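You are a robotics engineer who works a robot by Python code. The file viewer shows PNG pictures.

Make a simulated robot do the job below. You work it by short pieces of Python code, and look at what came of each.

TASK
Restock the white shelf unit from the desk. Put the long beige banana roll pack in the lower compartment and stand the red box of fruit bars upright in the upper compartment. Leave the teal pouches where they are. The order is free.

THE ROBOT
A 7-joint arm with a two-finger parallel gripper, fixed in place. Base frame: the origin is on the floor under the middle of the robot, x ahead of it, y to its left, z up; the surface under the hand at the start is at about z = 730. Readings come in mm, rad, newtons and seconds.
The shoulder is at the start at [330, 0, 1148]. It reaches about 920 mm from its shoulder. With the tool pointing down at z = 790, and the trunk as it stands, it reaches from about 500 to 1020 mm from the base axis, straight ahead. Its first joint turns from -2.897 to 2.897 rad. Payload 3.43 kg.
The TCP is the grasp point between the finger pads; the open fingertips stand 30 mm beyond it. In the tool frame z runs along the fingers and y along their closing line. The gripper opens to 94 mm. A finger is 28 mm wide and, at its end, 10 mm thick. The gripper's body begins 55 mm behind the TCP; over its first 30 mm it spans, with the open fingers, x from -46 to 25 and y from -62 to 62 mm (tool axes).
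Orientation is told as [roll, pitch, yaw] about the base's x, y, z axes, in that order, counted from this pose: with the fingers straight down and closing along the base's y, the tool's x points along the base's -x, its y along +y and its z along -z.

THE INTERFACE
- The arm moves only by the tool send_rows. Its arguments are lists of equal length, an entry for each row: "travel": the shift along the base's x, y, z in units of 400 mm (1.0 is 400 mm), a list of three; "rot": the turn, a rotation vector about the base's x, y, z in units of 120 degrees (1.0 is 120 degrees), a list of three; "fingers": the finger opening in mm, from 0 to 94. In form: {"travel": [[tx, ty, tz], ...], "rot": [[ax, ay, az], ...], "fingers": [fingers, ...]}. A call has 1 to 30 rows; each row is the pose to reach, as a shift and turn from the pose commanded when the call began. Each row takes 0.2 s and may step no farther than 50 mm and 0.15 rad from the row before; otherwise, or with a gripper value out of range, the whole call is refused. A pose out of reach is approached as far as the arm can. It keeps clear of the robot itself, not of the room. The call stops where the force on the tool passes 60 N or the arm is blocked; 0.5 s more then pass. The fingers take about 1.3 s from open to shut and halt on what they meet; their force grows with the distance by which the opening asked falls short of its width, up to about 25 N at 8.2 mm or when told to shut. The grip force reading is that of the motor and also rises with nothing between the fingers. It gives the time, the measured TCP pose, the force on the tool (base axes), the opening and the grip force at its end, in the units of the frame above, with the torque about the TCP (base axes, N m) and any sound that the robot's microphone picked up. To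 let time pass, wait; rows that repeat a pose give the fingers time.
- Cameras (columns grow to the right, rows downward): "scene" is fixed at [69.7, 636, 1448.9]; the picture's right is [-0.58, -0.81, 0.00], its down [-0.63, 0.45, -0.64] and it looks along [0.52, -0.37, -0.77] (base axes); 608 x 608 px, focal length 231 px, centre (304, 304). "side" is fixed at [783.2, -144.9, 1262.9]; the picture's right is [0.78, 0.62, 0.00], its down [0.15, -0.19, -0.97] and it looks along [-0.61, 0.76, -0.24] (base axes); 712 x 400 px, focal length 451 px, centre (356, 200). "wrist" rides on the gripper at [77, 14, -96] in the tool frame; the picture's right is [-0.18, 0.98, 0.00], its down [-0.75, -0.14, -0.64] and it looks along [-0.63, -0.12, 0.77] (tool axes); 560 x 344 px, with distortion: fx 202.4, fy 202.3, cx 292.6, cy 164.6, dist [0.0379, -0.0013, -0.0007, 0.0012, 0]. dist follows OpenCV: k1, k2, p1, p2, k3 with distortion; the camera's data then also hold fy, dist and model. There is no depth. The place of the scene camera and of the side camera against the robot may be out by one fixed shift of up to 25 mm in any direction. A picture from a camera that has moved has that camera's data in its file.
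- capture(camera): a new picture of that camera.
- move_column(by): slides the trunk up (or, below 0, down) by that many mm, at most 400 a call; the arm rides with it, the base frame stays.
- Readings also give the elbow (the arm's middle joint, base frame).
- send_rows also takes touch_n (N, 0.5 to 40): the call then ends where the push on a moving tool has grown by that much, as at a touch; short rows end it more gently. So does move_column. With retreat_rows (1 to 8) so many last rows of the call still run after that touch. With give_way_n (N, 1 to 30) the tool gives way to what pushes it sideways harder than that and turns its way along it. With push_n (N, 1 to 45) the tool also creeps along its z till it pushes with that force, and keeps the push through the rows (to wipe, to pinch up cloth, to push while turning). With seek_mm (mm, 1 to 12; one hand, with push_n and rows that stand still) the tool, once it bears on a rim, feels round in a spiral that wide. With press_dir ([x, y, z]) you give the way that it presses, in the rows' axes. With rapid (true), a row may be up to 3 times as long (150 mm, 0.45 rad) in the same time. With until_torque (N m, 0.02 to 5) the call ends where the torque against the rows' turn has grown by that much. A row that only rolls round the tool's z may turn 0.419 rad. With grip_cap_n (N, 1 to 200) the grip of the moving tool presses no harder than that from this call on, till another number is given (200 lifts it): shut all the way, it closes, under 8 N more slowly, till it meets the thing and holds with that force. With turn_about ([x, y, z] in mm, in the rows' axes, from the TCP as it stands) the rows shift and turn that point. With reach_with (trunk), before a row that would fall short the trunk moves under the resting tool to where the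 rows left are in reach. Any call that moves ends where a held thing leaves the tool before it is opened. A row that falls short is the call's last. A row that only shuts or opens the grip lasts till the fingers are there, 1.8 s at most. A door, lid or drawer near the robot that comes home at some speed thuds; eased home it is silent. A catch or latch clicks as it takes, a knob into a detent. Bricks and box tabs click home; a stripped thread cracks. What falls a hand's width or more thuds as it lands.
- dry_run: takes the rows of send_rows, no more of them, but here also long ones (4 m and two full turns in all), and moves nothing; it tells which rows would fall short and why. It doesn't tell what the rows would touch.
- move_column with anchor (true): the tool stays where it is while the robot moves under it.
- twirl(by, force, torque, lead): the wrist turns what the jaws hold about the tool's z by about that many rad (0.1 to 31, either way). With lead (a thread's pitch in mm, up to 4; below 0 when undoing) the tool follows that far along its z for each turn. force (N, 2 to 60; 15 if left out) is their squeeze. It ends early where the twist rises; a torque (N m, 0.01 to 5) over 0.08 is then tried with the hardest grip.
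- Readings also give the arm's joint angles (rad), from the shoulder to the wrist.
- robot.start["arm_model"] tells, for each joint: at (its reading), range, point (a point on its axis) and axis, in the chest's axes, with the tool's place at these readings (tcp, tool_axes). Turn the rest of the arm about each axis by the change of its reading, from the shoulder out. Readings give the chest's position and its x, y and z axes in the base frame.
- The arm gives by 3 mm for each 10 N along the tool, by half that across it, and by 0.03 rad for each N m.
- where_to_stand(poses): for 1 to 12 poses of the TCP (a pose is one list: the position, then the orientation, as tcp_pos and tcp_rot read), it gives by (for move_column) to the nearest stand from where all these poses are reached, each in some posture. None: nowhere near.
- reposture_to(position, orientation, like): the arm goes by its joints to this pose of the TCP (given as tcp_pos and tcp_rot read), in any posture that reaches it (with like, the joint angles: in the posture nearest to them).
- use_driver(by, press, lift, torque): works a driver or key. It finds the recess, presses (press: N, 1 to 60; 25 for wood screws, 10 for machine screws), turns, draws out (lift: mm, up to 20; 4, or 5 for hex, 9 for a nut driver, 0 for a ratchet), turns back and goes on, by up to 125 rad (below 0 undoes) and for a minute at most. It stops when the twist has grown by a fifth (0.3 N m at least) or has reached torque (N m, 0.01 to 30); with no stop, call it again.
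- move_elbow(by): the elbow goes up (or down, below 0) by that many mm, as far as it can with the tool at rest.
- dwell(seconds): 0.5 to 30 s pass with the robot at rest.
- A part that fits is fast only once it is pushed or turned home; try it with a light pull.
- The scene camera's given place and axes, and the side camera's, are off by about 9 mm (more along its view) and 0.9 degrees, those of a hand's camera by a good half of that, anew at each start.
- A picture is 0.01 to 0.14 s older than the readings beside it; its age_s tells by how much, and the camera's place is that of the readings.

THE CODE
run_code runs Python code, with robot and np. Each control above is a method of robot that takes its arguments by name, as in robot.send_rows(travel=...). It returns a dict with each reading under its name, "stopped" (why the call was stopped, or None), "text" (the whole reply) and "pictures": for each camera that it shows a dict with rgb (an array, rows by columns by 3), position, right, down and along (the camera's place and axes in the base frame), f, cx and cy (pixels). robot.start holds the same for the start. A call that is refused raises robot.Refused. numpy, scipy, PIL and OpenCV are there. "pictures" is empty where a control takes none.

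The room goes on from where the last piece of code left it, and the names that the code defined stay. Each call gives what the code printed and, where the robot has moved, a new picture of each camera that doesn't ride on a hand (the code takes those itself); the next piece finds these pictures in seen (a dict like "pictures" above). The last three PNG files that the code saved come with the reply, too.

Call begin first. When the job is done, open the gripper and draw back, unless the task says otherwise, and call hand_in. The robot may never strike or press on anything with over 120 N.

Request:
begin()

```text
The code runs in /workdir/runs/start0.
t: 0.0
tcp_pos: [203.4, 461.0, 1285.2]
tcp_rot: [0.0, 0.0, 0.0]
ft_force: [1.2, -0.5, 0.6]
ft_torque: [0.0, -0.01, -0.01]
width: 94.1
grip_force: 0.0
joint angles: [-2.597, 2.075, 1.26, 1.199, -1.972, -2.011, 1.227]
elbow: [76.5, 195.5, 1336.1]
trunk travel left (down, up): [-343.0, 267.0]
chest position: [330.0, -0.1, 1147.4]
chest axes: [[1.0, 0.0, 0.0], [0.0, 1.0, -0.0001], [0.0, 0.0001, 1.0]]
at 0 s; pictures: scene, side
```

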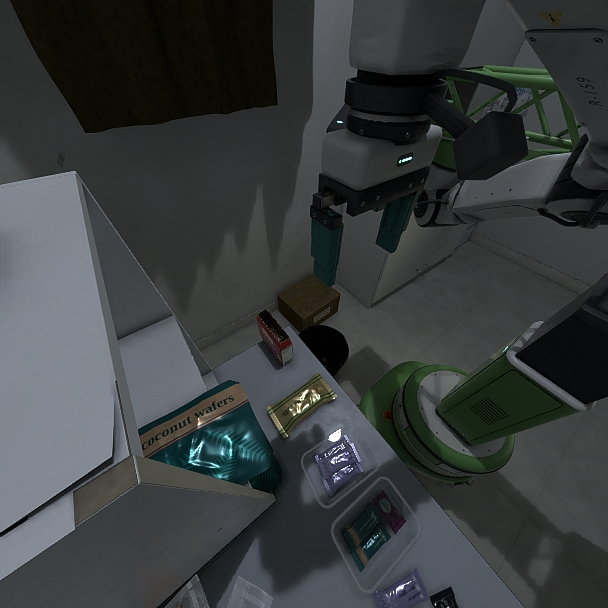

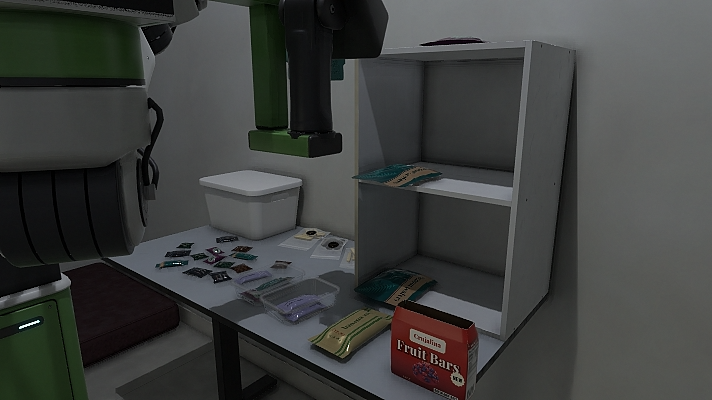

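```python
from PIL import Image
import cv2, json
print({k:v for k,v in robot.start.items() if k not in('pictures','text')})
def save(p,name,scale=2,crop=None,gam=0.7):
    a=p['rgb'] if isinstance(p,dict) else p
    if crop: a=a[crop[1]:crop[3],crop[0]:crop[2]]
    a=(255*(a/255.)**gam).astype(np.uint8)
    a=cv2.resize(a,None,fx=scale,fy=scale,interpolation=cv2.INTER_CUBIC)
    Image.fromarray(a).save(name)
P0=robot.start['pictures']
for k,v in P0.items(): print(k,{a:b for a,b in v.items() if a!='rgb'})
w=robot.capture(camera='wrist')
print(w['text'])
W0=w['pictures']['wrist']
print({a:b for a,b in W0.items() if a!='rgb'})
save(P0['scene'],'a.png',3,(100,250,450,608))
save(P0['side'],'b.png',3,(250,20,620,400))
save(W0,'c.png',2)
```

```text
{'stopped': None, 't': 0.0, 'tcp_pos': [203.4, 461.0, 1285.2], 'tcp_rot': [0.0, 0.0, 0.0], 'ft_force': [1.2, -0.5, 0.6], 'ft_torque': [0.0, -0.01, -0.01], 'width': 94.1, 'grip_force': 0.0, 'joint angles': [-2.597, 2.075, 1.26, 1.199, -1.972, -2.011, 1.227], 'elbow': [76.5, 195.5, 1336.1], 'trunk travel left (down, up)': [-343.0, 267.0], 'chest position': [330.0, -0.1, 1147.4], 'chest axes': [[1.0, 0.0, 0.0], [0.0, 1.0, -0.0001], [0.0, 0.0001, 1.0]], 'arm_model': {'at': [-2.59653, 2.07537, 1.2596, 1.19852, -1.97135, -2.0101, 1.22662], 'range': [[-2.86234, 2.86234], [-1.15192, 2.16421], [-2.56563, 2.56563], [0.03491, 2.56563], [-2.86234, 2.86234], [-2.00713, 2.00713], [-3.00197, 3.00197]], 'point': [[0.0, -0.2, 100.2], [0.0, -0.2, 0.2], [-83.3, 50.3, 54.0], [-254.4, 195.8, 189.7], [-256.9, 291.3, 247.7], [-127.8, 460.1, 343.0], [-127.8, 460.1, 273.0]], 'axis': [[0.0, 0.0001, -1.0], [0.5185, 0.8551, 0.0001], [-0.7485, 0.4538, 0.4835], [-0.2348, 0.5006, -0.8332], [0.3053, 0.8518, 0.4257], [0.9413, -0.3375, 0.0], [0.0002, 0.0005, -1.0]],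 'slides': [False, False, False, False, False, False, False], 'tcp': [-127.7, 460.2, 138.0], 'tool_axes': [[-1.0, 0.0, -0.0002], [0.0, 1.0, 0.0005], [0.0002, 0.0005, -1.0]]}}
scene {'position': array([  69.7,  636. , 1448.9]), 'right': array([-0.581 , -0.8139,  0.    ]), 'down': array([-0.6264,  0.4471, -0.6385]), 'along': array([ 0.5197, -0.371 , -0.7696]), 'f': 231.4, 'cx': 304.0, 'cy': 304.0, 'age_s': 0.023}
wrist {'position': array([ 124.9,  475.7, 1381.1]), 'right': array([ 1.853e-01,  9.827e-01, -7.000e-04]), 'down': array([ 0.7532, -0.1416,  0.6424]), 'along': array([ 0.6313, -0.1196, -0.7663]), 'f': 202.4, 'cx': 292.6, 'cy': 164.6, 'fy': 202.3, 'dist': array([ 0.0379, -0.0013, -0.0007,  0.0012,  0.    ]), 'model': 'radial', 'age_s': 0.027}
side {'position': array([ 783.2, -144.9, 1262.9]), 'right': array([0.781 , 0.6245, 0.    ]), 'down': array([ 0.1519, -0.19  , -0.97  ]), 'along': array([-0.6057,  0.7576, -0.2433]), 'f': 450.7, 'cx': 356.0, 'cy': 200.0, 'age_s': 0.02}
taken
{'position': array([ 124.9,  475.7, 1381.1]), 'right': array([ 1.853e-01,  9.827e-01, -7.000e-04]), 'down': array([ 0.7532, -0.1416,  0.6424]), 'along': array([ 0.6313, -0.1196, -0.7663]), 'f': 202.4, 'cx': 292.6, 'cy': 164.6, 'fy': 202.3, 'dist': array([ 0.0379, -0.0013, -0.0007,  0.0012,  0.    ]), 'model': 'radial', 'age_s': 0.027}
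at 0 s; pictures: a.png, b.png, c.png
```

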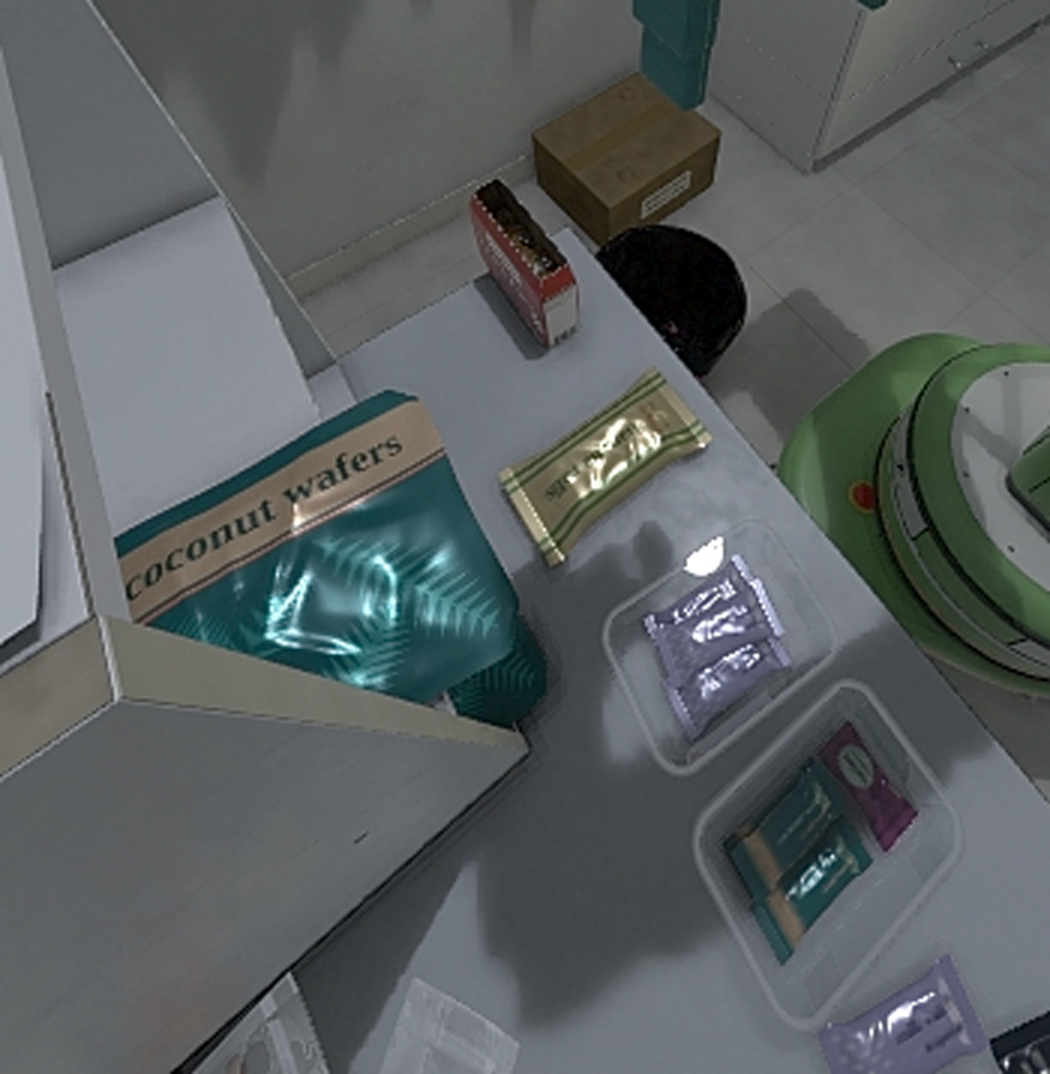

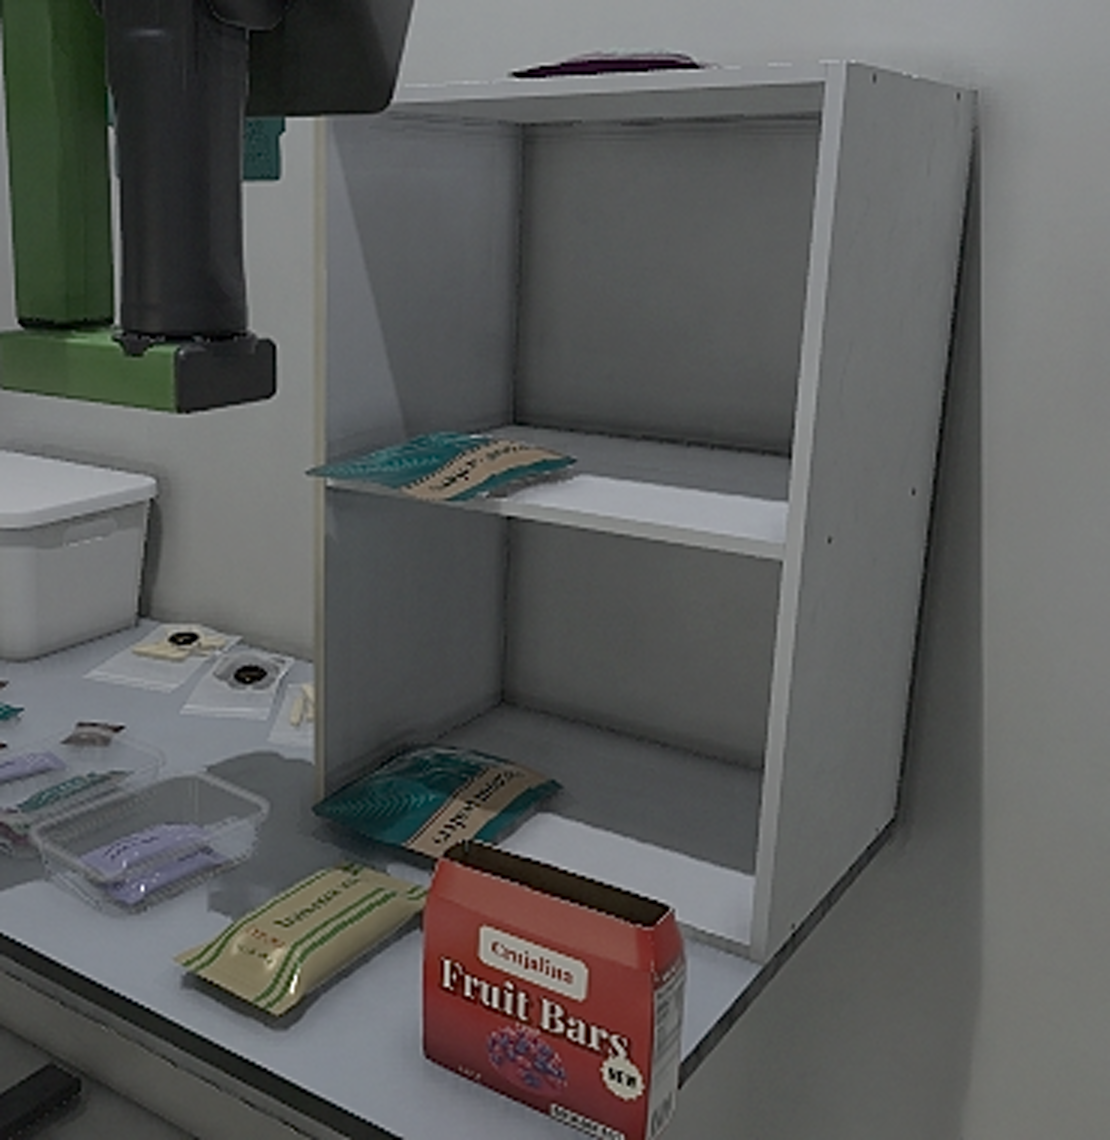

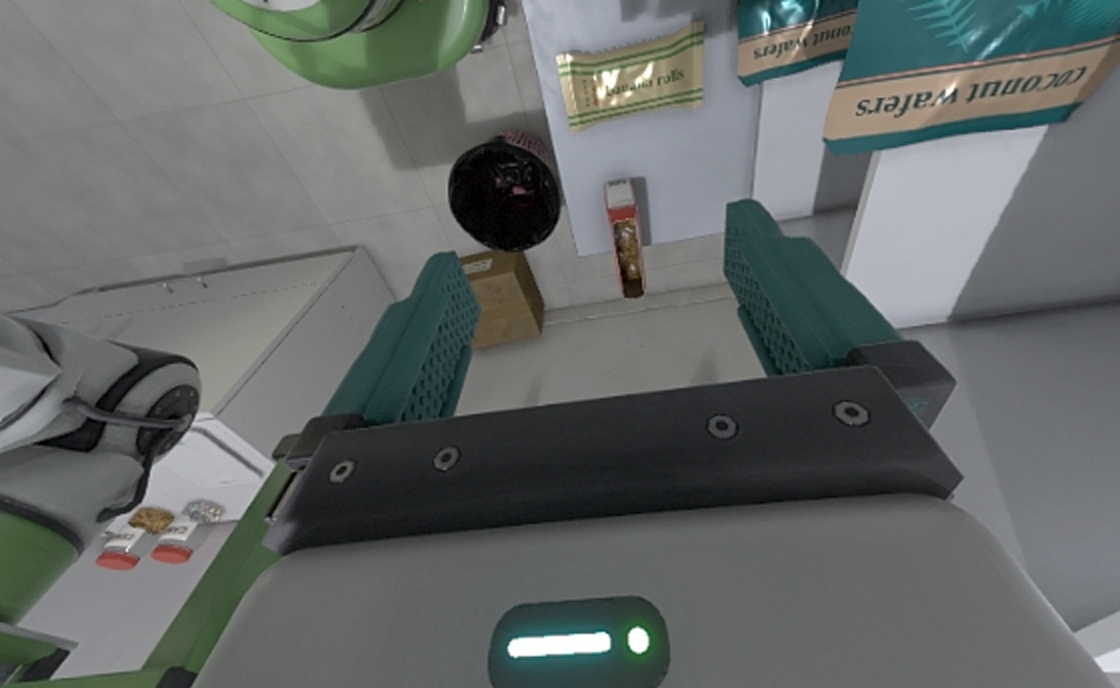

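```python
from scipy.spatial.transform import Rotation as Rot
def ray(p,u,v):
    if 'dist' in p and p.get('dist') is not None:
        K=np.array([[p['f'],0,p['cx']],[0,p['fy'],p['cy']],[0,0,1]])
        x,y=cv2.undistortPoints(np.array([[[u,v]]],float),K,np.array(p['dist'],float))[0,0]
    else:
        x=(u-p['cx'])/p['f']; y=(v-p['cy'])/p['f']
    d=x*np.array(p['right'])+y*np.array(p['down'])+np.array(p['along'])
    return np.array(p['position'],float),d/np.linalg.norm(d)
def onz(p,u,v,z):
    o,d=ray(p,u,v); return o+d*(z-o[2])/d[2]
def onax(p,u,v,ax,val):
    o,d=ray(p,u,v); return o+d*(val-o[ax])/d[ax]
def tri(*obs):
    A=np.zeros((3,3));b=np.zeros(3);R=[]
    for p,u,v in obs:
        o,d=ray(p,u,v);M=np.eye(3)-np.outer(d,d);A+=M;b+=M@o;R.append((o,M))
    X=np.linalg.solve(A,b)
    return X.round(1),[round(float(np.linalg.norm(M@(X-o))),1) for o,M in R]
def proj(p,X):
    X=np.atleast_2d(np.array(X,float))-np.array(p['position'])
    c=np.stack([X@np.array(p['right']),X@np.array(p['down']),X@np.array(p['along'])],1)
    if 'dist' in p and p.get('dist') is not None:
        K=np.array([[p['f'],0,p['cx']],[0,p['fy'],p['cy']],[0,0,1]])
        return cv2.projectPoints(c,np.zeros(3),np.zeros(3),K,np.array(p['dist'],float))[0][:,0]
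    return np.stack([p['cx']+p['f']*c[:,0]/c[:,2],p['cy']+p['f']*c[:,1]/c[:,2]],1)
S=P0['scene'];D=P0['side']
sc=lambda u,v:(S,100+u/3,250+v/3)
sd=lambda u,v:(D,250+u/3,20+v/3)
wr=lambda u,v:(W0,u/2,v/2)
print('shelf top front right',tri((S,76,172),sd(848,62)))
print('shelf bottom front left',tri(sc(528,752),sd(316,805)))
print('shelf bottom front right',tri(sc(340,362),sd(765,958)))
print('mid shelf front right',tri(sc(220,197),sd(785,543)))
print('desk corner',tri(sc(568,228),wr(578,256)))
print('pack corners',tri(sc(657,370),wr(572,130),sd(275,1015)),tri(sc(712,440),wr(556,55),sd(175,960)),tri(sc(500,472),wr(704,105)),tri(sc(552,565),wr(704,22)))
print('box top',tri(sc(497,181),sd(668,908)),tri(sc(565,265),sd(445,855)))
for n,a in dict(deskcorner=sc(568,228),deskedge=sc(1048,800),shelfL=sc(528,752),shelfR=sc(340,362),box1=sc(548,348),box2=sc(578,335)).items(): print(n,onz(*a,730).round())
for n,a in dict(shelfR=sd(765,958),shelfRB=sd(893,820),box1=sd(424,1058),edge=sd(0,935),edge2=sd(400,1135)).items(): print(n,onz(*a,730).round())
for n,a in dict(corner=wr(578,256),e=wr(523,0),box=wr(605,181),box2=wr(631,178)).items(): print(n,onz(*a,730).round())
```

```text
shelf top front right (array([ 506. ,  688.7, 1334. ]), [6.8, 6.8])
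shelf bottom front left (array([103.4, 695.7, 754.4]), [4.3, 4.3])
shelf bottom front right (array([494.9, 697.6, 749.9]), [9.7, 9.7])
mid shelf front right (array([ 488.5,  695. , 1045.9]), [6.5, 6.5])
desk corner (array([499.8, 392.7, 719.8]), [5.5, 5.5])
pack corners (array([279.9, 430.2, 758.3]), [2.6, 6.4, 6.5]) (array([191.5, 430.2, 764.2]), [1.9, 7.4, 6.2]) (array([279.5, 609.1, 770.5]), [4.8, 4.8]) (array([191.5, 610.1, 758. ]), [3.2, 3.2])
box top (array([509.7, 481.6, 887.6]), [12.4, 12.4]) (array([378.8, 475.2, 883.2]), [4.6, 4.6])
deskcorner [500. 396. 730.]
deskedge [-153.  386.  730.]
shelfL [101. 695. 730.]
shelfR [497. 694. 730.]
box1 [380. 501. 730.]
box2 [373. 466. 730.]
shelfR [488. 743. 730.]
shelfRB [ 493. 1035.  730.]
box1 [362. 491. 730.]
edge [ 29. 417. 730.]
edge2 [392. 421. 730.]
corner [488. 393. 730.]
e [128. 396. 730.]
box [363. 462. 730.]
box2 [366. 504. 730.]
at 0 s; pictures: none, as the robot has not moved
```

```python
R0=np.diag([-1.,1,-1])
def rpy2R(r): return Rot.from_euler('xyz',r).as_matrix()@R0
def R2rpy(R): return Rot.from_matrix(R@R0.T).as_euler('xyz')
def ori(head,tilt):
    # head: azimuth (deg) in which the tool leans (camera on that side/top); tilt from straight down (deg)
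    h=np.radians(head);t=np.radians(tilt)
    f=np.array([np.cos(h),np.sin(h),0]);up=np.array([0,0,1.])
    z=f*np.sin(t)-up*np.cos(t);x=f*np.cos(t)+up*np.sin(t)
    return np.stack([x,np.cross(z,x),z],1)
last=dict(robot.start)
def cur(): return np.array(last['tcp_pos'],float),rpy2R(last['tcp_rot'])
def rows(wps,step=40,astep=0.12,start=None):
    p0,Ra=start or cur();pp,Rp=p0,Ra;T=[];Q=[]
    for p,R in wps:
        p=np.array(p,float);R=Rp if R is None else R
        rv=Rot.from_matrix(R@Rp.T).as_rotvec()
        n=max(1,int(np.ceil(max(np.linalg.norm(p-pp)/step,np.linalg.norm(rv)/astep))))
        for i in range(1,n+1):
            s=i/n
            T.append(((pp+(p-pp)*s-p0)/400).tolist())
            Q.append((Rot.from_matrix(Rot.from_rotvec(rv*s).as_matrix()@Rp@Ra.T).as_rotvec()/np.radians(120)).tolist())
        pp,Rp=p,R
    return T,Q
FING=94
def show(r):
    print({k:r.get(k) for k in('stopped','t','tcp_pos','tcp_rot','ft_force','ft_torque','width','grip_force','joint angles','elbow','chest position')}, [l for l in r['text'].split('\n') if 'sound' in l.lower() or 'short' in l.lower()])
def go(wps,f=None,step=40,astep=0.12,hold=0,**kw):
    global last,FING
    if f is not None: FING=f
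    T,Q=rows(wps,step,astep)
    T+=[T[-1]]*hold;Q+=[Q[-1]]*hold
    assert len(T)<=30,len(T)
    r=robot.send_rows(travel=T,rot=Q,fingers=[FING]*len(T),**kw)
    last=r;show(r);return r
def dry(wps,step=60,astep=0.2):
    T,Q=rows(wps,step,astep)
    r=robot.dry_run(travel=T,rot=Q,fingers=[FING]*len(T));print(len(T),r['text']);return r
def cap(c='wrist'): return robot.capture(camera=c)['pictures'][c]
AM=robot.start['arm_model']
def fk(q,chest):
    Rm=np.eye(3);t=np.zeros(3);pts=[];axs=[]
    for i in range(7):
        a=Rm@np.array(AM['axis'][i]);a/=np.linalg.norm(a);p=Rm@np.array(AM['point'][i])+t
        pts.append(p+chest);axs.append(a)
        Ri=Rot.from_rotvec(a*(q[i]-AM['at'][i])).as_matrix()
        Rm=Ri@Rm;t=Ri@(t-p)+p
    return np.array(pts),np.array(axs),Rm@np.array(AM['tcp'])+t+chest,Rm@np.array(AM['tool_axes']).T
print(R2rpy(ori(180,0)),R2rpy(ori(90,45)))
dry([((330,450,1100),ori(180,0))])
dry([((300,450,1100),ori(135,20)),((235,450,950),ori(90,45)),((235,480,760),ori(90,45)),((380,480,820),ori(90,55)),((380,780,800),ori(90,55))])
dry([((400,450,1100),ori(180,20)),((560,480,900),ori(180,60)),((470,480,820),ori(180,60)),((470,480,1130),ori(180,60)),((390,520,1130),ori(90,60)),((390,780,1130),ori(90,60))])
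```

```text
[ 0.0000000e+00  0.0000000e+00 -1.2246468e-16] [ 0.          0.78539816 -1.57079633]
4 every row is in reach
23 every row is in reach
Traceback (most recent call last):
  File "code3", line 52, in <module>
    dry([((400,450,1100),ori(180,20)),((560,480,900),ori(180,60)),((470,480,820),ori(180,60)),((470,480,1130),ori(180,60)),((390,520,1130),ori(90,60)),((390,780,1130),ori(90,60))])
    ~~~^^^^^^^^^^^^^^^^^^^^^^^^^^^^^^^^^^^^^^^^^^^^^^^^^^^^^^^^^^^^^^^^^^^^^^^^^^^^^^^^^^^^^^^^^^^^^^^^^^^^^^^^^^^^^^^^^^^^^^^^^^^^^^^^^^^^^^^^^^^^^^^^^^^^^^^^^^^^^^^^^^^^^^^^^^^^^
  File "code3", line 38, in dry
    r=robot.dry_run(travel=T,rot=Q,fingers=[FING]*len(T));print(len(T),r['text']);return r
Refused: travel must be a list of 1 to 30 entries
at 0 s; pictures: scene, side
```

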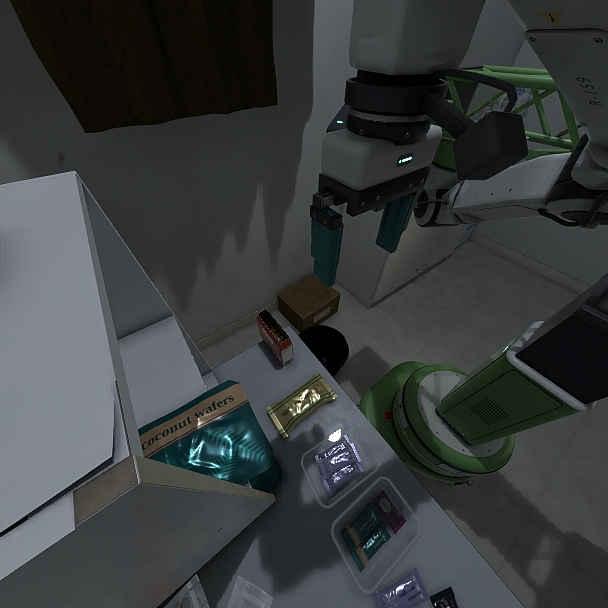

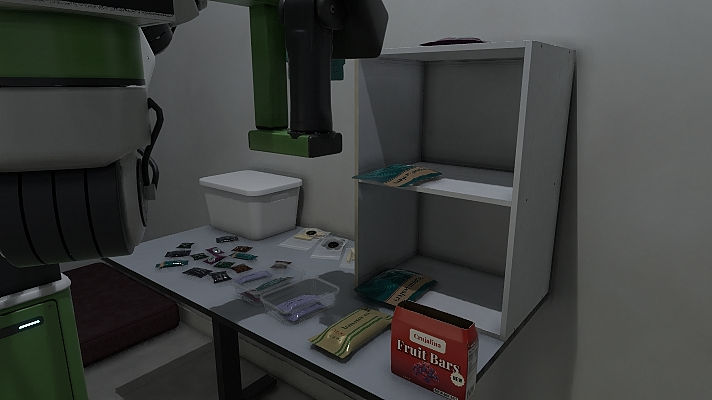

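```python
dry([((400,450,1100),ori(180,20)),((560,480,900),ori(180,60)),((470,480,820),ori(180,60)),((470,480,1130),ori(180,60)),((390,520,1130),ori(90,60)),((390,780,1130),ori(90,60))],step=100,astep=0.3)
go([((250,480,1130),ori(180,0))],hold=1)
W1=cap()
go([((330,490,1000),ori(180,0))],hold=1)
W2=cap()
save(W1,'a.png',2);save(W2,'b.png',2)
```

```text
21 would fall short: row 5, 6, 7, 8, 9, 10, 11, 12, 13, 14, 15 (row 5: the arm would meet the robot's body; short by 42.0 mm and 0.122 rad; another posture of the arm reaches the last pose; with reach_with the robot looks for a place from which the rows are in reach)
{'stopped': None, 't': 1.5, 'tcp_pos': [249.7, 480.2, 1129.8], 'tcp_rot': [0.0, 0.002, 0.0], 'ft_force': [0.2, 0.6, 0.8], 'ft_torque': [0.03, -0.01, 0.01], 'width': 94.1, 'grip_force': 0.0, 'joint angles': [-2.562, 1.852, 1.382, 1.504, -1.843, -1.772, 1.004], 'elbow': [51.6, 223.9, 1259.9], 'chest position': [328.9, 1.4, 1149.8]} []
{'stopped': None, 't': 3.0, 'tcp_pos': [329.3, 487.8, 999.2], 'tcp_rot': [0.0, 0.0, 0.0], 'ft_force': [0.2, -0.3, 0.5], 'ft_torque': [0.02, 0.01, 0.0], 'width': 94.1, 'grip_force': 0.0, 'joint angles': [-2.414, 1.686, 1.541, 1.618, -1.686, -1.595, 0.794], 'elbow': [80.0, 275.0, 1194.2], 'chest position': [330.7, 0.7, 1147.7]} []
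at 3 s; pictures: scene, side, a.png, b.png
```

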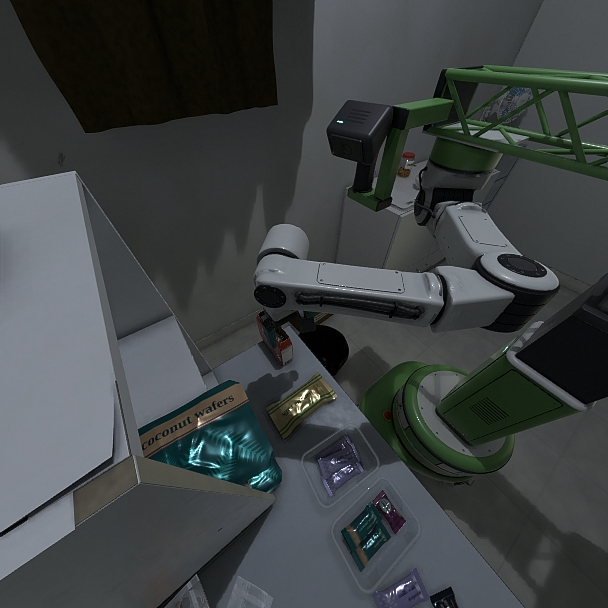

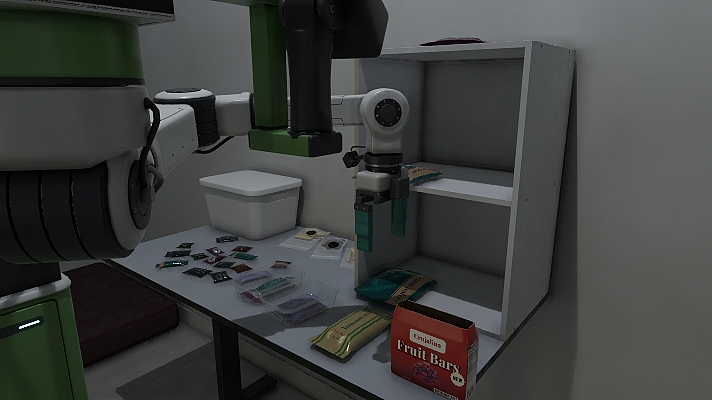

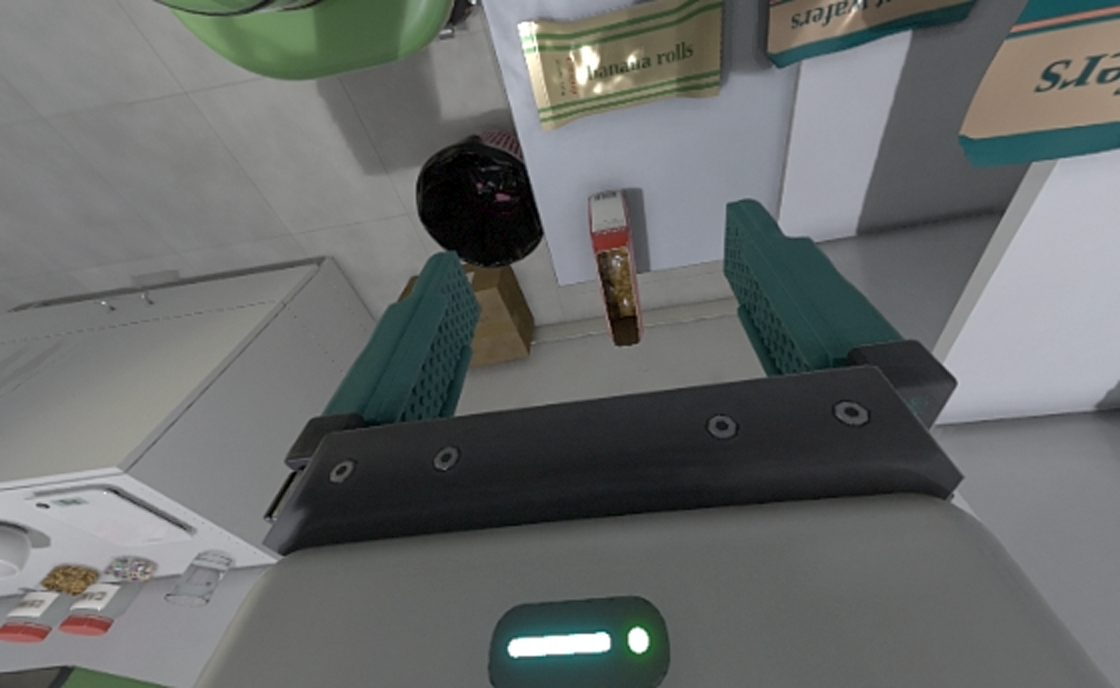

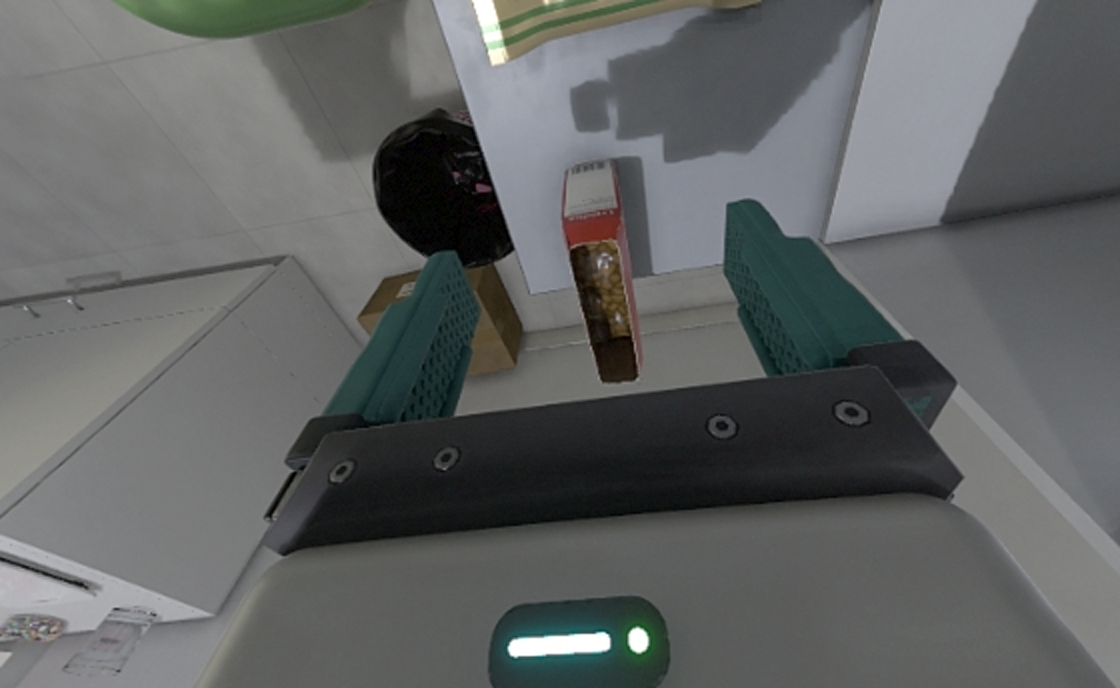

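```python
w0=lambda u,v:(W0,u/2,v/2);w1=lambda u,v:(W1,u/2,v/2);w2=lambda u,v:(W2,u/2,v/2)
print('desk corner',tri(w0(578,256),w1(558,286),w2(528,294)))
print('pack corner',tri(w0(572,130),w1(544,130),w2(493,66)))
print('pack corner2',tri(w0(704,105),w1(720,94),w2(761,3)))
print('box top near L',tri(w1(596,252),w2(569,246)),'near R',tri(w1(628,247),w2(617,238)))
print('box top far L',tri(w0(624,297),w1(614,346),w2(602,382)),'far R',tri(w0(644,296),w1(639,344),w2(637,380)))
print('box bottom L',tri(w0(605,182),w1(589,196),w2(565,168)),'R',tri(w0(630,178),w1(622,190),w2(613,158)))
print('lower shelf right front', tri(w1(820,243),w2(826,243)),onz(*w2(826,243),745))
print('mid shelf right front', tri(w0(900,330),w1(938,425)))
print('upper pouch corner',tri(w0(832,153),w1(972,165)),'lower',tri(w0(745,86),w1(778,68)))
dry([((330,430,1000),ori(135,20)),((330,430,1000),ori(90,40))])
```

```text
desk corner (array([487. , 395. , 735.3]), [2.0, 0.3, 1.7])
pack corner (array([286.3, 423.8, 715.2]), [2.3, 1.2, 1.6])
pack corner2 (array([285.6, 617.9, 730.7]), [2.0, 0.3, 1.8])
box top near L (array([388.2, 465.7, 835. ]), [0.1, 0.1]) near R (array([385.7, 500.3, 840.3]), [0.1, 0.1])
box top far L (array([494.3, 468.9, 870.8]), [2.5, 0.9, 2.6]) far R (array([495.8, 498.2, 872.5]), [1.1, 0.5, 1.5])
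box bottom L (array([372. , 461.6, 715.2]), [1.7, 0.9, 0.9]) R (array([376.1, 504.5, 704.7]), [1.4, 1.1, 1.4])
lower shelf right front (array([ 2694.3,  2555.2, -2712. ]), [9.5, 9.5]) [478.22132028 692.08004498 745.        ]
mid shelf right front (array([ 503.5,  755. , 1010.9]), [22.2, 22.2])
upper pouch corner (array([ 264.4,  648.7, 1038.9]), [1.0, 1.0]) lower (array([263.2, 657.6, 776.4]), [1.4, 1.4])
10 every row is in reach
at 3 s; pictures: scene, side
```

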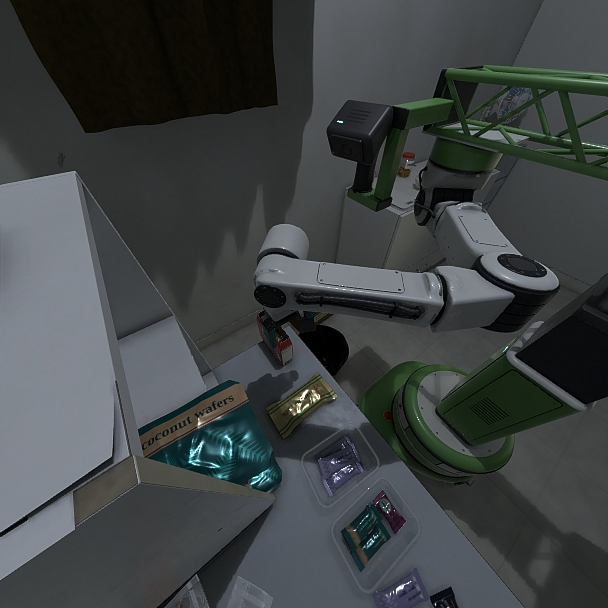

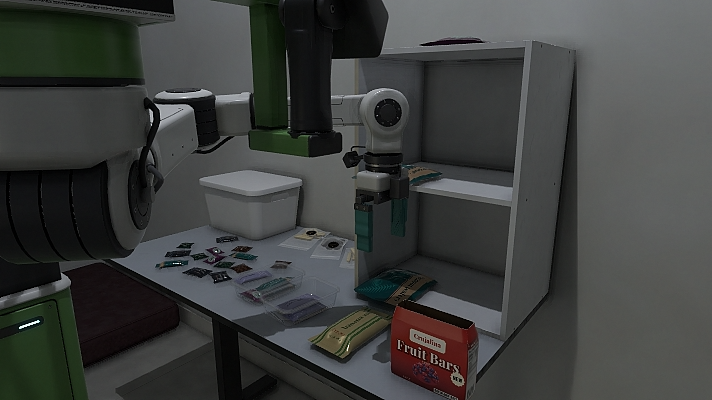

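```python
go([((330,450,1000),ori(135,20)),((330,450,1000),ori(90,40))],hold=1)
W3=cap()
go([((330,500,980),ori(90,65))],hold=1)
W4=cap()
save(W3,'a.png',2);save(W4,'b.png',2)
```

```text
{'stopped': None, 't': 6.5, 'tcp_pos': [328.1, 452.2, 1001.9], 'tcp_rot': [-0.003, 0.693, -1.574], 'ft_force': [-0.1, 0.4, -0.3], 'ft_torque': [0.03, 0.0, -0.04], 'width': 94.1, 'grip_force': 0.0, 'joint angles': [-2.651, 1.829, 1.557, 2.246, -1.1, -1.19, 1.803], 'elbow': [31.2, 201.1, 1239.9], 'chest position': [330.4, 0.9, 1145.2]} []
{'stopped': None, 't': 7.7, 'tcp_pos': [331.8, 499.5, 979.2], 'tcp_rot': [0.014, 1.14, -1.562], 'ft_force': [0.4, -0.6, 0.4], 'ft_torque': [-0.03, -0.04, 0.03], 'width': 94.1, 'grip_force': 0.1, 'joint angles': [-2.621, 1.642, 1.684, 2.353, -0.384, -1.264, 1.56], 'elbow': [27.2, 215.2, 1169.5], 'chest position': [330.4, 0.9, 1145.2]} []
at 8 s; pictures: scene, side, a.png, b.png
```

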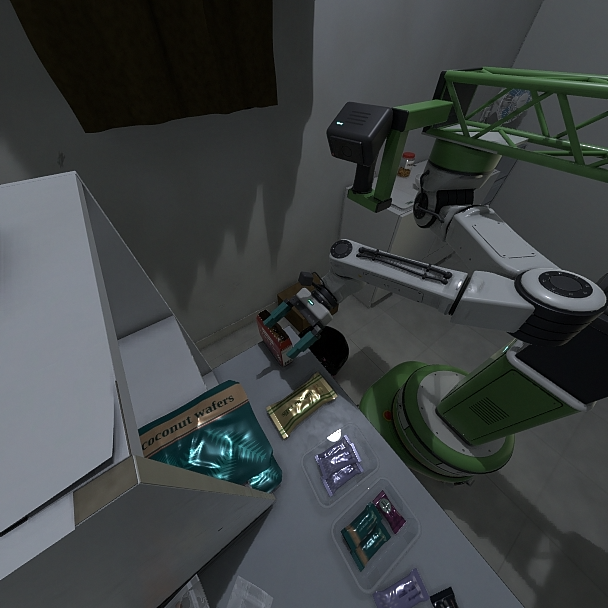

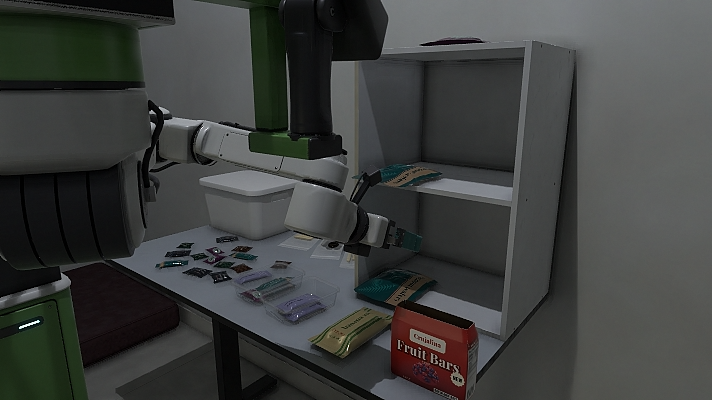

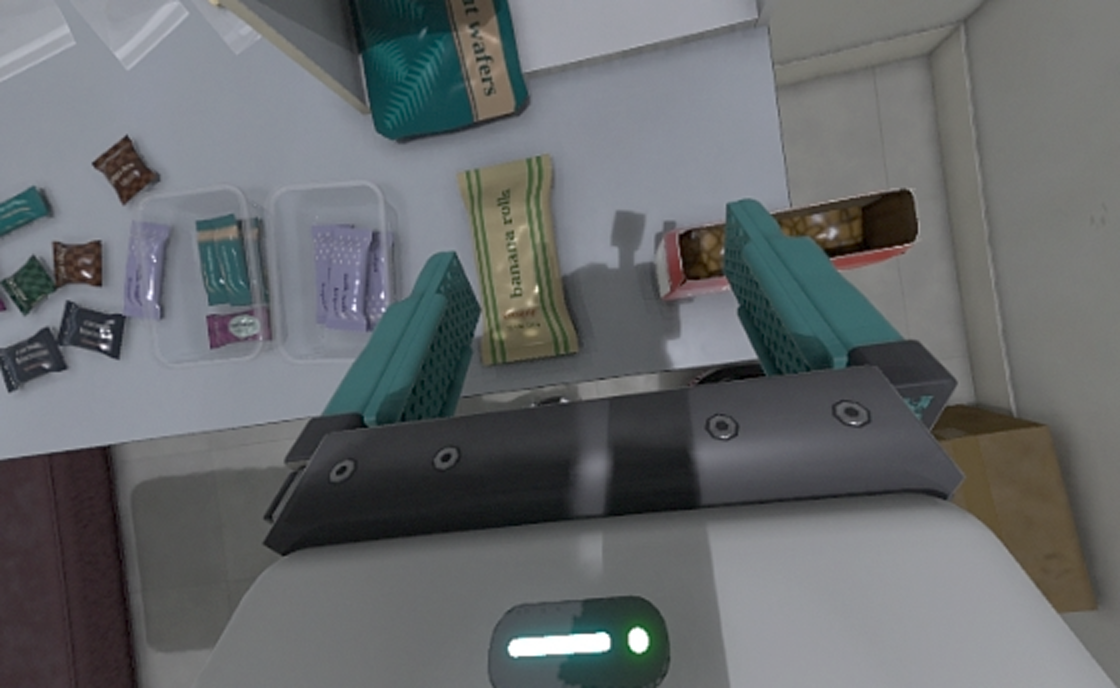

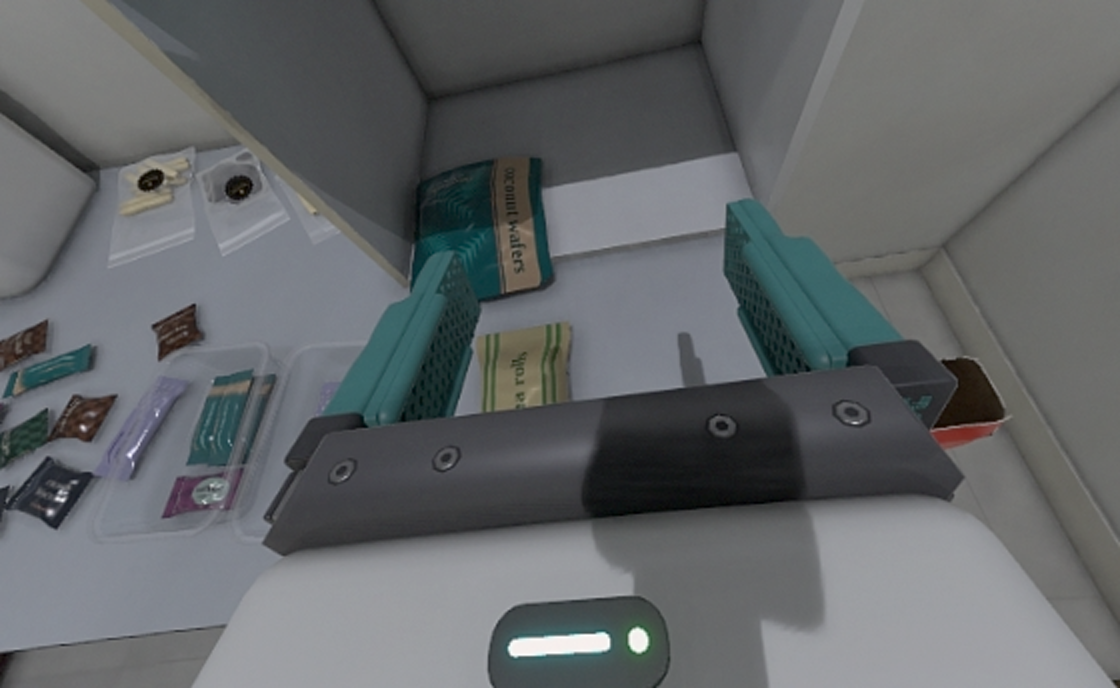

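```python
w3=lambda u,v:(W3,u/2,v/2);w4=lambda u,v:(W4,u/2,v/2)
print('pack near R',tri(w0(572,130),w1(544,130),w2(493,66),w3(578,353)))
print('pack far R',tri(w0(704,105),w1(720,94),w2(761,3),w3(551,155),w4(571,322)))
print('pack near L',tri(w0(556,55),w1(518,23),w3(483,364)))
print('pack far L',tri(w0(704,22),w3(458,171),w4(476,337)))
print('box top far L',tri(w0(624,297),w1(614,346),w2(602,382),w3(916,240),w4(1004,420)),'far R',tri(w0(644,296),w1(639,344),w2(637,380),w3(912,189),w4(975,359)))
print('box top near L',tri(w1(596,252),w2(569,246),w3(686,280)),'near R',tri(w1(628,247),w2(617,238),w3(680,231)))
print('lower shelf right front',tri(w2(826,243),w3(757,18)))
print('shelf left front bottom',tri(w3(366,112),w4(408,287)))
print('back corners',onz(*w4(428,98),746),onz(*w4(702,42),746))
print('lower pouch',tri(w0(745,86),w1(778,68),w3(526,110),w4(553,283)))
go([((240,450,960),ori(90,40))],hold=1)
W5=cap()
save(W5,'a.png',2)
```

```text
pack near R (array([283.9, 426.4, 727.5]), [2.8, 1.0, 2.5, 2.8])
pack far R (array([285.4, 618.1, 739.9]), [4.8, 2.7, 1.5, 3.3, 5.2])
pack near L (array([188.4, 427.2, 736.7]), [3.1, 1.4, 4.5])
pack far L (array([192.7, 617.4, 744.8]), [6.0, 4.5, 2.0])
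box top far L (array([500.1, 470.7, 868.5]), [6.2, 3.3, 1.8, 5.1, 5.6]) far R (array([500.3, 499.8, 871.4]), [4.2, 3.1, 2.1, 4.1, 5.1])
box top near L (array([377.9, 469.6, 856. ]), [2.6, 1.0, 3.7]) near R (array([378.5, 501.8, 855.6]), [2.0, 1.5, 3.4])
lower shelf right front (array([484.8, 698.9, 738. ]), [2.9, 2.9])
shelf left front bottom (array([ 98.7, 707.1, 723.8]), [0.4, 0.4])
back corners [110.02892532 999.89880389 746.        ] [483.57853754 989.5532688  746.        ]
lower pouch (array([270.7, 668.9, 741.4]), [1.4, 2.2, 2.4, 1.7])
{'stopped': None, 't': 9.1, 'tcp_pos': [240.7, 449.4, 958.2], 'tcp_rot': [-0.004, 0.699, -1.57], 'ft_force': [0.0, -0.5, 0.8], 'ft_torque': [0.02, 0.04, -0.03], 'width': 94.1, 'grip_force': 0.1, 'joint angles': [-2.85, 1.897, 1.751, 2.22, -1.03, -0.887, 1.894], 'elbow': [1.9, 137.2, 1259.4], 'chest position': [330.4, 0.9, 1145.1]} []
at 9 s; pictures: scene, side, a.png
```

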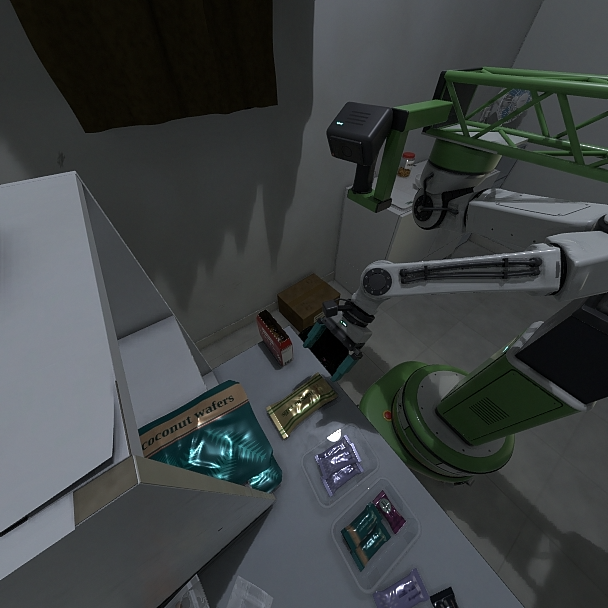

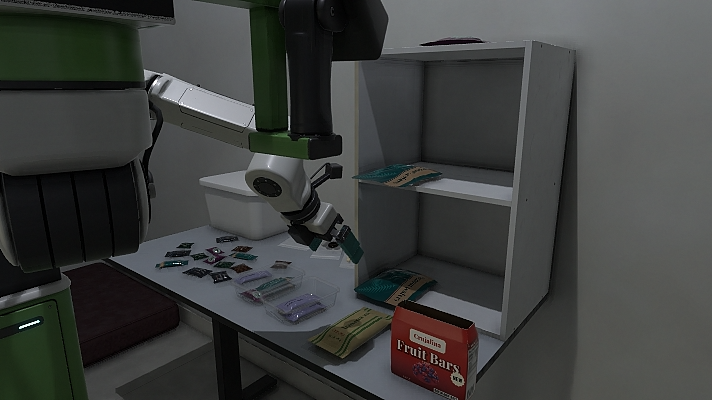

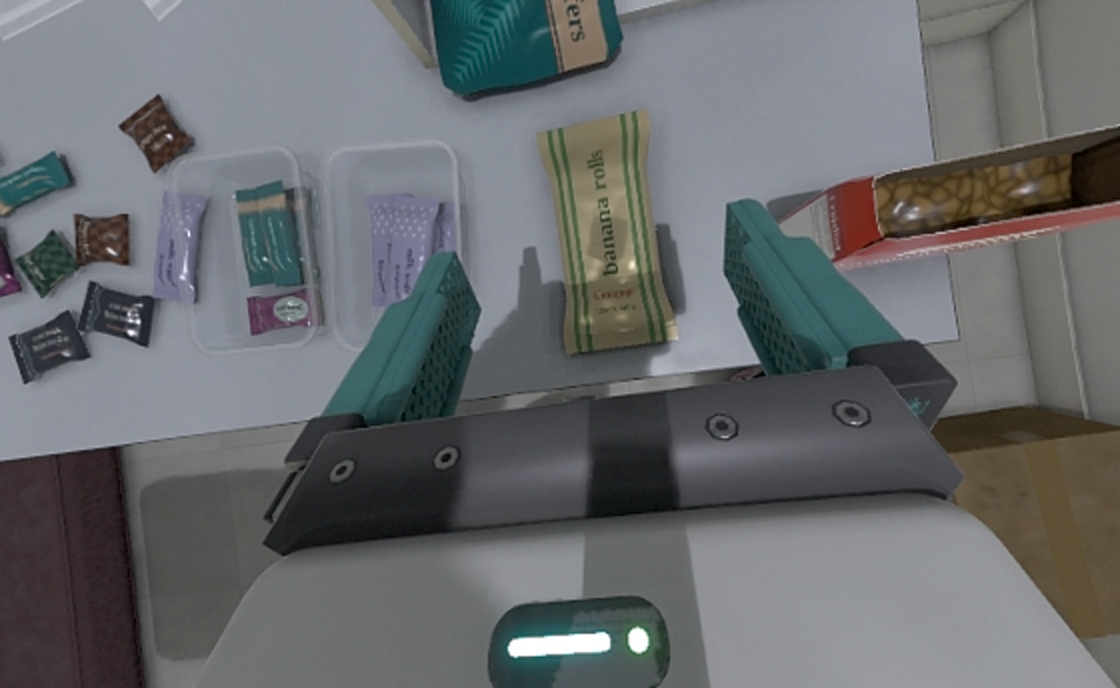

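```python
from scipy.optimize import least_squares
Ws=[W0,W1,W2,W3,W4,W5]
mask=np.full((688,1120),255,np.uint8)
cv2.fillPoly(mask,[np.array([[150,688],[255,540],[280,440],[320,400],[380,300],[435,240],[465,245],[490,310],[470,400],[750,365],[715,270],[720,190],[760,190],[820,235],[900,330],[965,360],[970,490],[1100,688]])],0)
sift=cv2.SIFT_create(contrastThreshold=0.015)
def feats(W):
    g=cv2.cvtColor(W['rgb'],cv2.COLOR_RGB2GRAY);g=cv2.resize(g,None,fx=2,fy=2,interpolation=cv2.INTER_CUBIC)
    g=cv2.createCLAHE(2.0,(4,4)).apply(g)
    k,d=sift.detectAndCompute(g,mask);return (np.array([x.pt for x in k])-0.5)/2,d
F=[feats(W) for W in Ws]
def matches(Ws,F):
    M=[];bf=cv2.BFMatcher()
    for i in range(len(Ws)):
        for j in range(i+1,len(Ws)):
            n=0
            for a,b in bf.knnMatch(F[i][1],F[j][1],k=2):
                if a.distance<0.72*b.distance:
                    u=F[i][0][a.queryIdx];v=F[j][0][a.trainIdx]
                    X,e=tri((Ws[i],*u),(Ws[j],*v))
                    dist=np.linalg.norm(X-Ws[i]['position'])
                    if e[0]/dist<0.02 and 100<dist<1500 and (X-Ws[i]['position'])@Ws[i]['along']>0: M.append((i,j,u,v));n+=1
            print((i,j,n),end=' ')
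    return M
M=matches(Ws,F)
def corr(W,c):
    Rc=np.stack([W['right'],W['down'],W['along']],1)
    R2=Rc@Rot.from_rotvec(c[3:6]).as_matrix()
    o=dict(W);o['position']=np.array(W['position'])+Rc@c[:3];o['right'],o['down'],o['along']=R2.T
    return o
def nrm(W,u):
    K=np.array([[W['f'],0,W['cx']],[0,W['fy'],W['cy']],[0,0,1]])
    x=cv2.undistortPoints(np.array([[u]],float),K,np.array(W['dist'],float))[0,0];d=np.r_[x,1];return d/np.linalg.norm(d)
def solve(Ws,M):
    I=np.array([m[0] for m in M]);J=np.array([m[1] for m in M])
    A=np.array([nrm(Ws[m[0]],m[2]) for m in M]);B=np.array([nrm(Ws[m[1]],m[3]) for m in M])
    def res(c):
        C=[corr(W,c) for W in Ws];O=np.array([x['position'] for x in C]);Rs=np.array([np.stack([x['right'],x['down'],x['along']],1) for x in C])
        a=np.einsum('nij,nj->ni',Rs[I],A);b=np.einsum('nij,nj->ni',Rs[J],B);t=O[J]-O[I];t/=np.linalg.norm(t,axis=1)[:,None]
        e=np.einsum('ni,ni->n',np.cross(a,b),t)/np.sqrt(np.sum(np.cross(a,t)**2,1)+np.sum(np.cross(b,t)**2,1))
        return np.r_[e*202/0.5,c[:3]/4,c[3:]/0.007]
    s=least_squares(res,np.zeros(6),loss='soft_l1',x_scale=[1,1,1,.002,.002,.002])
    print('\n',s.x.round(4),np.median(np.abs(res(np.zeros(6))[:-6]))*.5,np.median(np.abs(s.fun[:-6]))*.5,np.sqrt(np.diag(np.linalg.inv(s.jac.T@s.jac))).round(4))
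    return s.x
CC=solve(Ws,M)
def mt(**k): return tri(*[(corr(Ws[int(n[1:])],CC),(u-.5)/2,(v-.5)/2) for n,(u,v) in k.items()])
print('pack nR',mt(w0=(572,130),w1=(544,130),w2=(493,66),w3=(578,353),w5=(678,341)))
print('pack fR',mt(w0=(704,105),w1=(720,94),w3=(551,155),w4=(571,322),w5=(649,110)))
print('pack nL',mt(w0=(556,55),w1=(518,23),w3=(483,364),w5=(567,354)))
print('pack fL',mt(w0=(704,22),w3=(458,171),w4=(476,337),w5=(537,132)))
print('desk corner',mt(w0=(578,256),w1=(558,286),w2=(528,294),w5=(959,340)))
print('shelf L',mt(w3=(366,112),w4=(408,287),w5=(432,68)))
print('box top',mt(w1=(596,252),w2=(569,246),w3=(686,280),w5=(884,238)),mt(w1=(628,247),w2=(617,238),w3=(680,231),w5=(874,178)))
print('box top',mt(w0=(624,297),w1=(614,346),w2=(602,382),w3=(916,240),w4=(1004,420)),mt(w0=(644,296),w1=(639,344),w2=(637,380),w3=(912,189),w4=(975,359)))
```

```text
(0, 1, 87) (0, 2, 24) (0, 3, 4) (0, 4, 6) (0, 5, 5) (1, 2, 70) (1, 3, 9) (1, 4, 5) (1, 5, 8) (2, 3, 4) (2, 4, 3) (2, 5, 5) (3, 4, 85) (3, 5, 312) (4, 5, 39) 
 [-2.874   1.3704 -3.5318 -0.0111  0.0121 -0.0037] 0.4172047052027712 0.1592391880807469 [0.6886 0.5923 0.5742 0.0012 0.001  0.001 ]
pack nR (array([287.2, 425.6, 738.1]), [2.4, 1.6, 1.4, 1.9, 2.2])
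pack fR (array([287.7, 617.3, 738.8]), [0.3, 0.8, 1.0, 0.6, 0.6])
pack nL (array([193.2, 425.6, 746.1]), [0.4, 0.6, 0.7, 0.9])
pack fL (array([194.2, 613.8, 745.1]), [0.4, 1.8, 1.2, 0.6])
desk corner (array([489. , 398.3, 746. ]), [0.3, 0.2, 0.3, 0.2])
shelf L (array([102.6, 696.8, 726.5]), [1.3, 0.3, 1.1])
box top (array([378.3, 468.8, 864. ]), [0.6, 1.2, 0.4, 1.3]) (array([379.4, 500.5, 861. ]), [0.6, 1.0, 0.3, 0.7])
box top (array([508.8, 470.5, 865.8]), [2.5, 0.7, 0.4, 1.5, 1.6]) (array([509.7, 500.6, 867.4]), [1.2, 0.5, 0.4, 0.4, 1.3])
at 9 s; pictures: none, as the robot has not moved
```

```python
def ortho(W,z,x0,x1,y0,y1,s=3,grid=20,ax=2):
    xs=np.arange(x0,x1,1/s);ys=np.arange(y1,y0,-1/s);XX,YY=np.meshgrid(xs,ys)
    ZZ=np.full(XX.shape,z)
    P=np.stack({2:[XX,YY,ZZ],1:[XX,ZZ,YY],0:[ZZ,XX,YY]}[ax],-1).reshape(-1,3)
    c=(P-np.array(W['position']))@np.stack([W['right'],W['down'],W['along']],1)
    x=c[:,0]/c[:,2];y=c[:,1]/c[:,2]
    if W.get('dist') is not None:
        k1,k2,p1,p2,k3=W['dist'];r2=x*x+y*y;g=1+k1*r2+k2*r2*r2
        x,y=x*g+2*p1*x*y+p2*(r2+2*x*x),y*g+p1*(r2+2*y*y)+2*p2*x*y
    u=(W['cx']+W['f']*x).reshape(XX.shape).astype(np.float32);v=(W['cy']+W.get('fy',W['f'])*y).reshape(XX.shape).astype(np.float32)
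    im=cv2.remap((255*(W['rgb']/255.)**0.7).astype(np.uint8),u,v,cv2.INTER_CUBIC);o=im.copy()
    for gx in range(int(np.ceil(x0/grid)*grid),x1,grid):
        cv2.line(o,(int((gx-x0)*s),0),(int((gx-x0)*s),im.shape[0]),(255,255,0),1);cv2.putText(im,str(gx),(int((gx-x0)*s)+2,12),0,.4,(255,0,0),1)
    for gy in range(int(np.ceil(y0/grid)*grid),y1,grid):
        cv2.line(o,(0,int((y1-gy)*s)),(im.shape[1],int((y1-gy)*s)),(255,255,0),1);cv2.putText(im,str(gy),(2,int((y1-gy)*s)-2),0,.4,(255,0,0),1)
    return cv2.addWeighted(im,.75,o,.25,0)
C=lambda W:corr(W,CC)
Image.fromarray(np.hstack([ortho(C(W5),745,130,330,390,690),ortho(C(W3),745,130,330,390,690)])).save('a.png')
print('text b',mt(w3=(518,297),w5=(612,275)),'s',mt(w3=(506,190),w5=(596,152)))
Image.fromarray(ortho(C(W4),746,60,540,620,1020,s=2)).save('b.png')
```

```text
text b (array([240.8, 484.2, 760.7]), [0.3, 0.3]) s (array([240.5, 588. , 747.4]), [0.3, 0.3])
at 9 s; pictures: a.png, b.png
```

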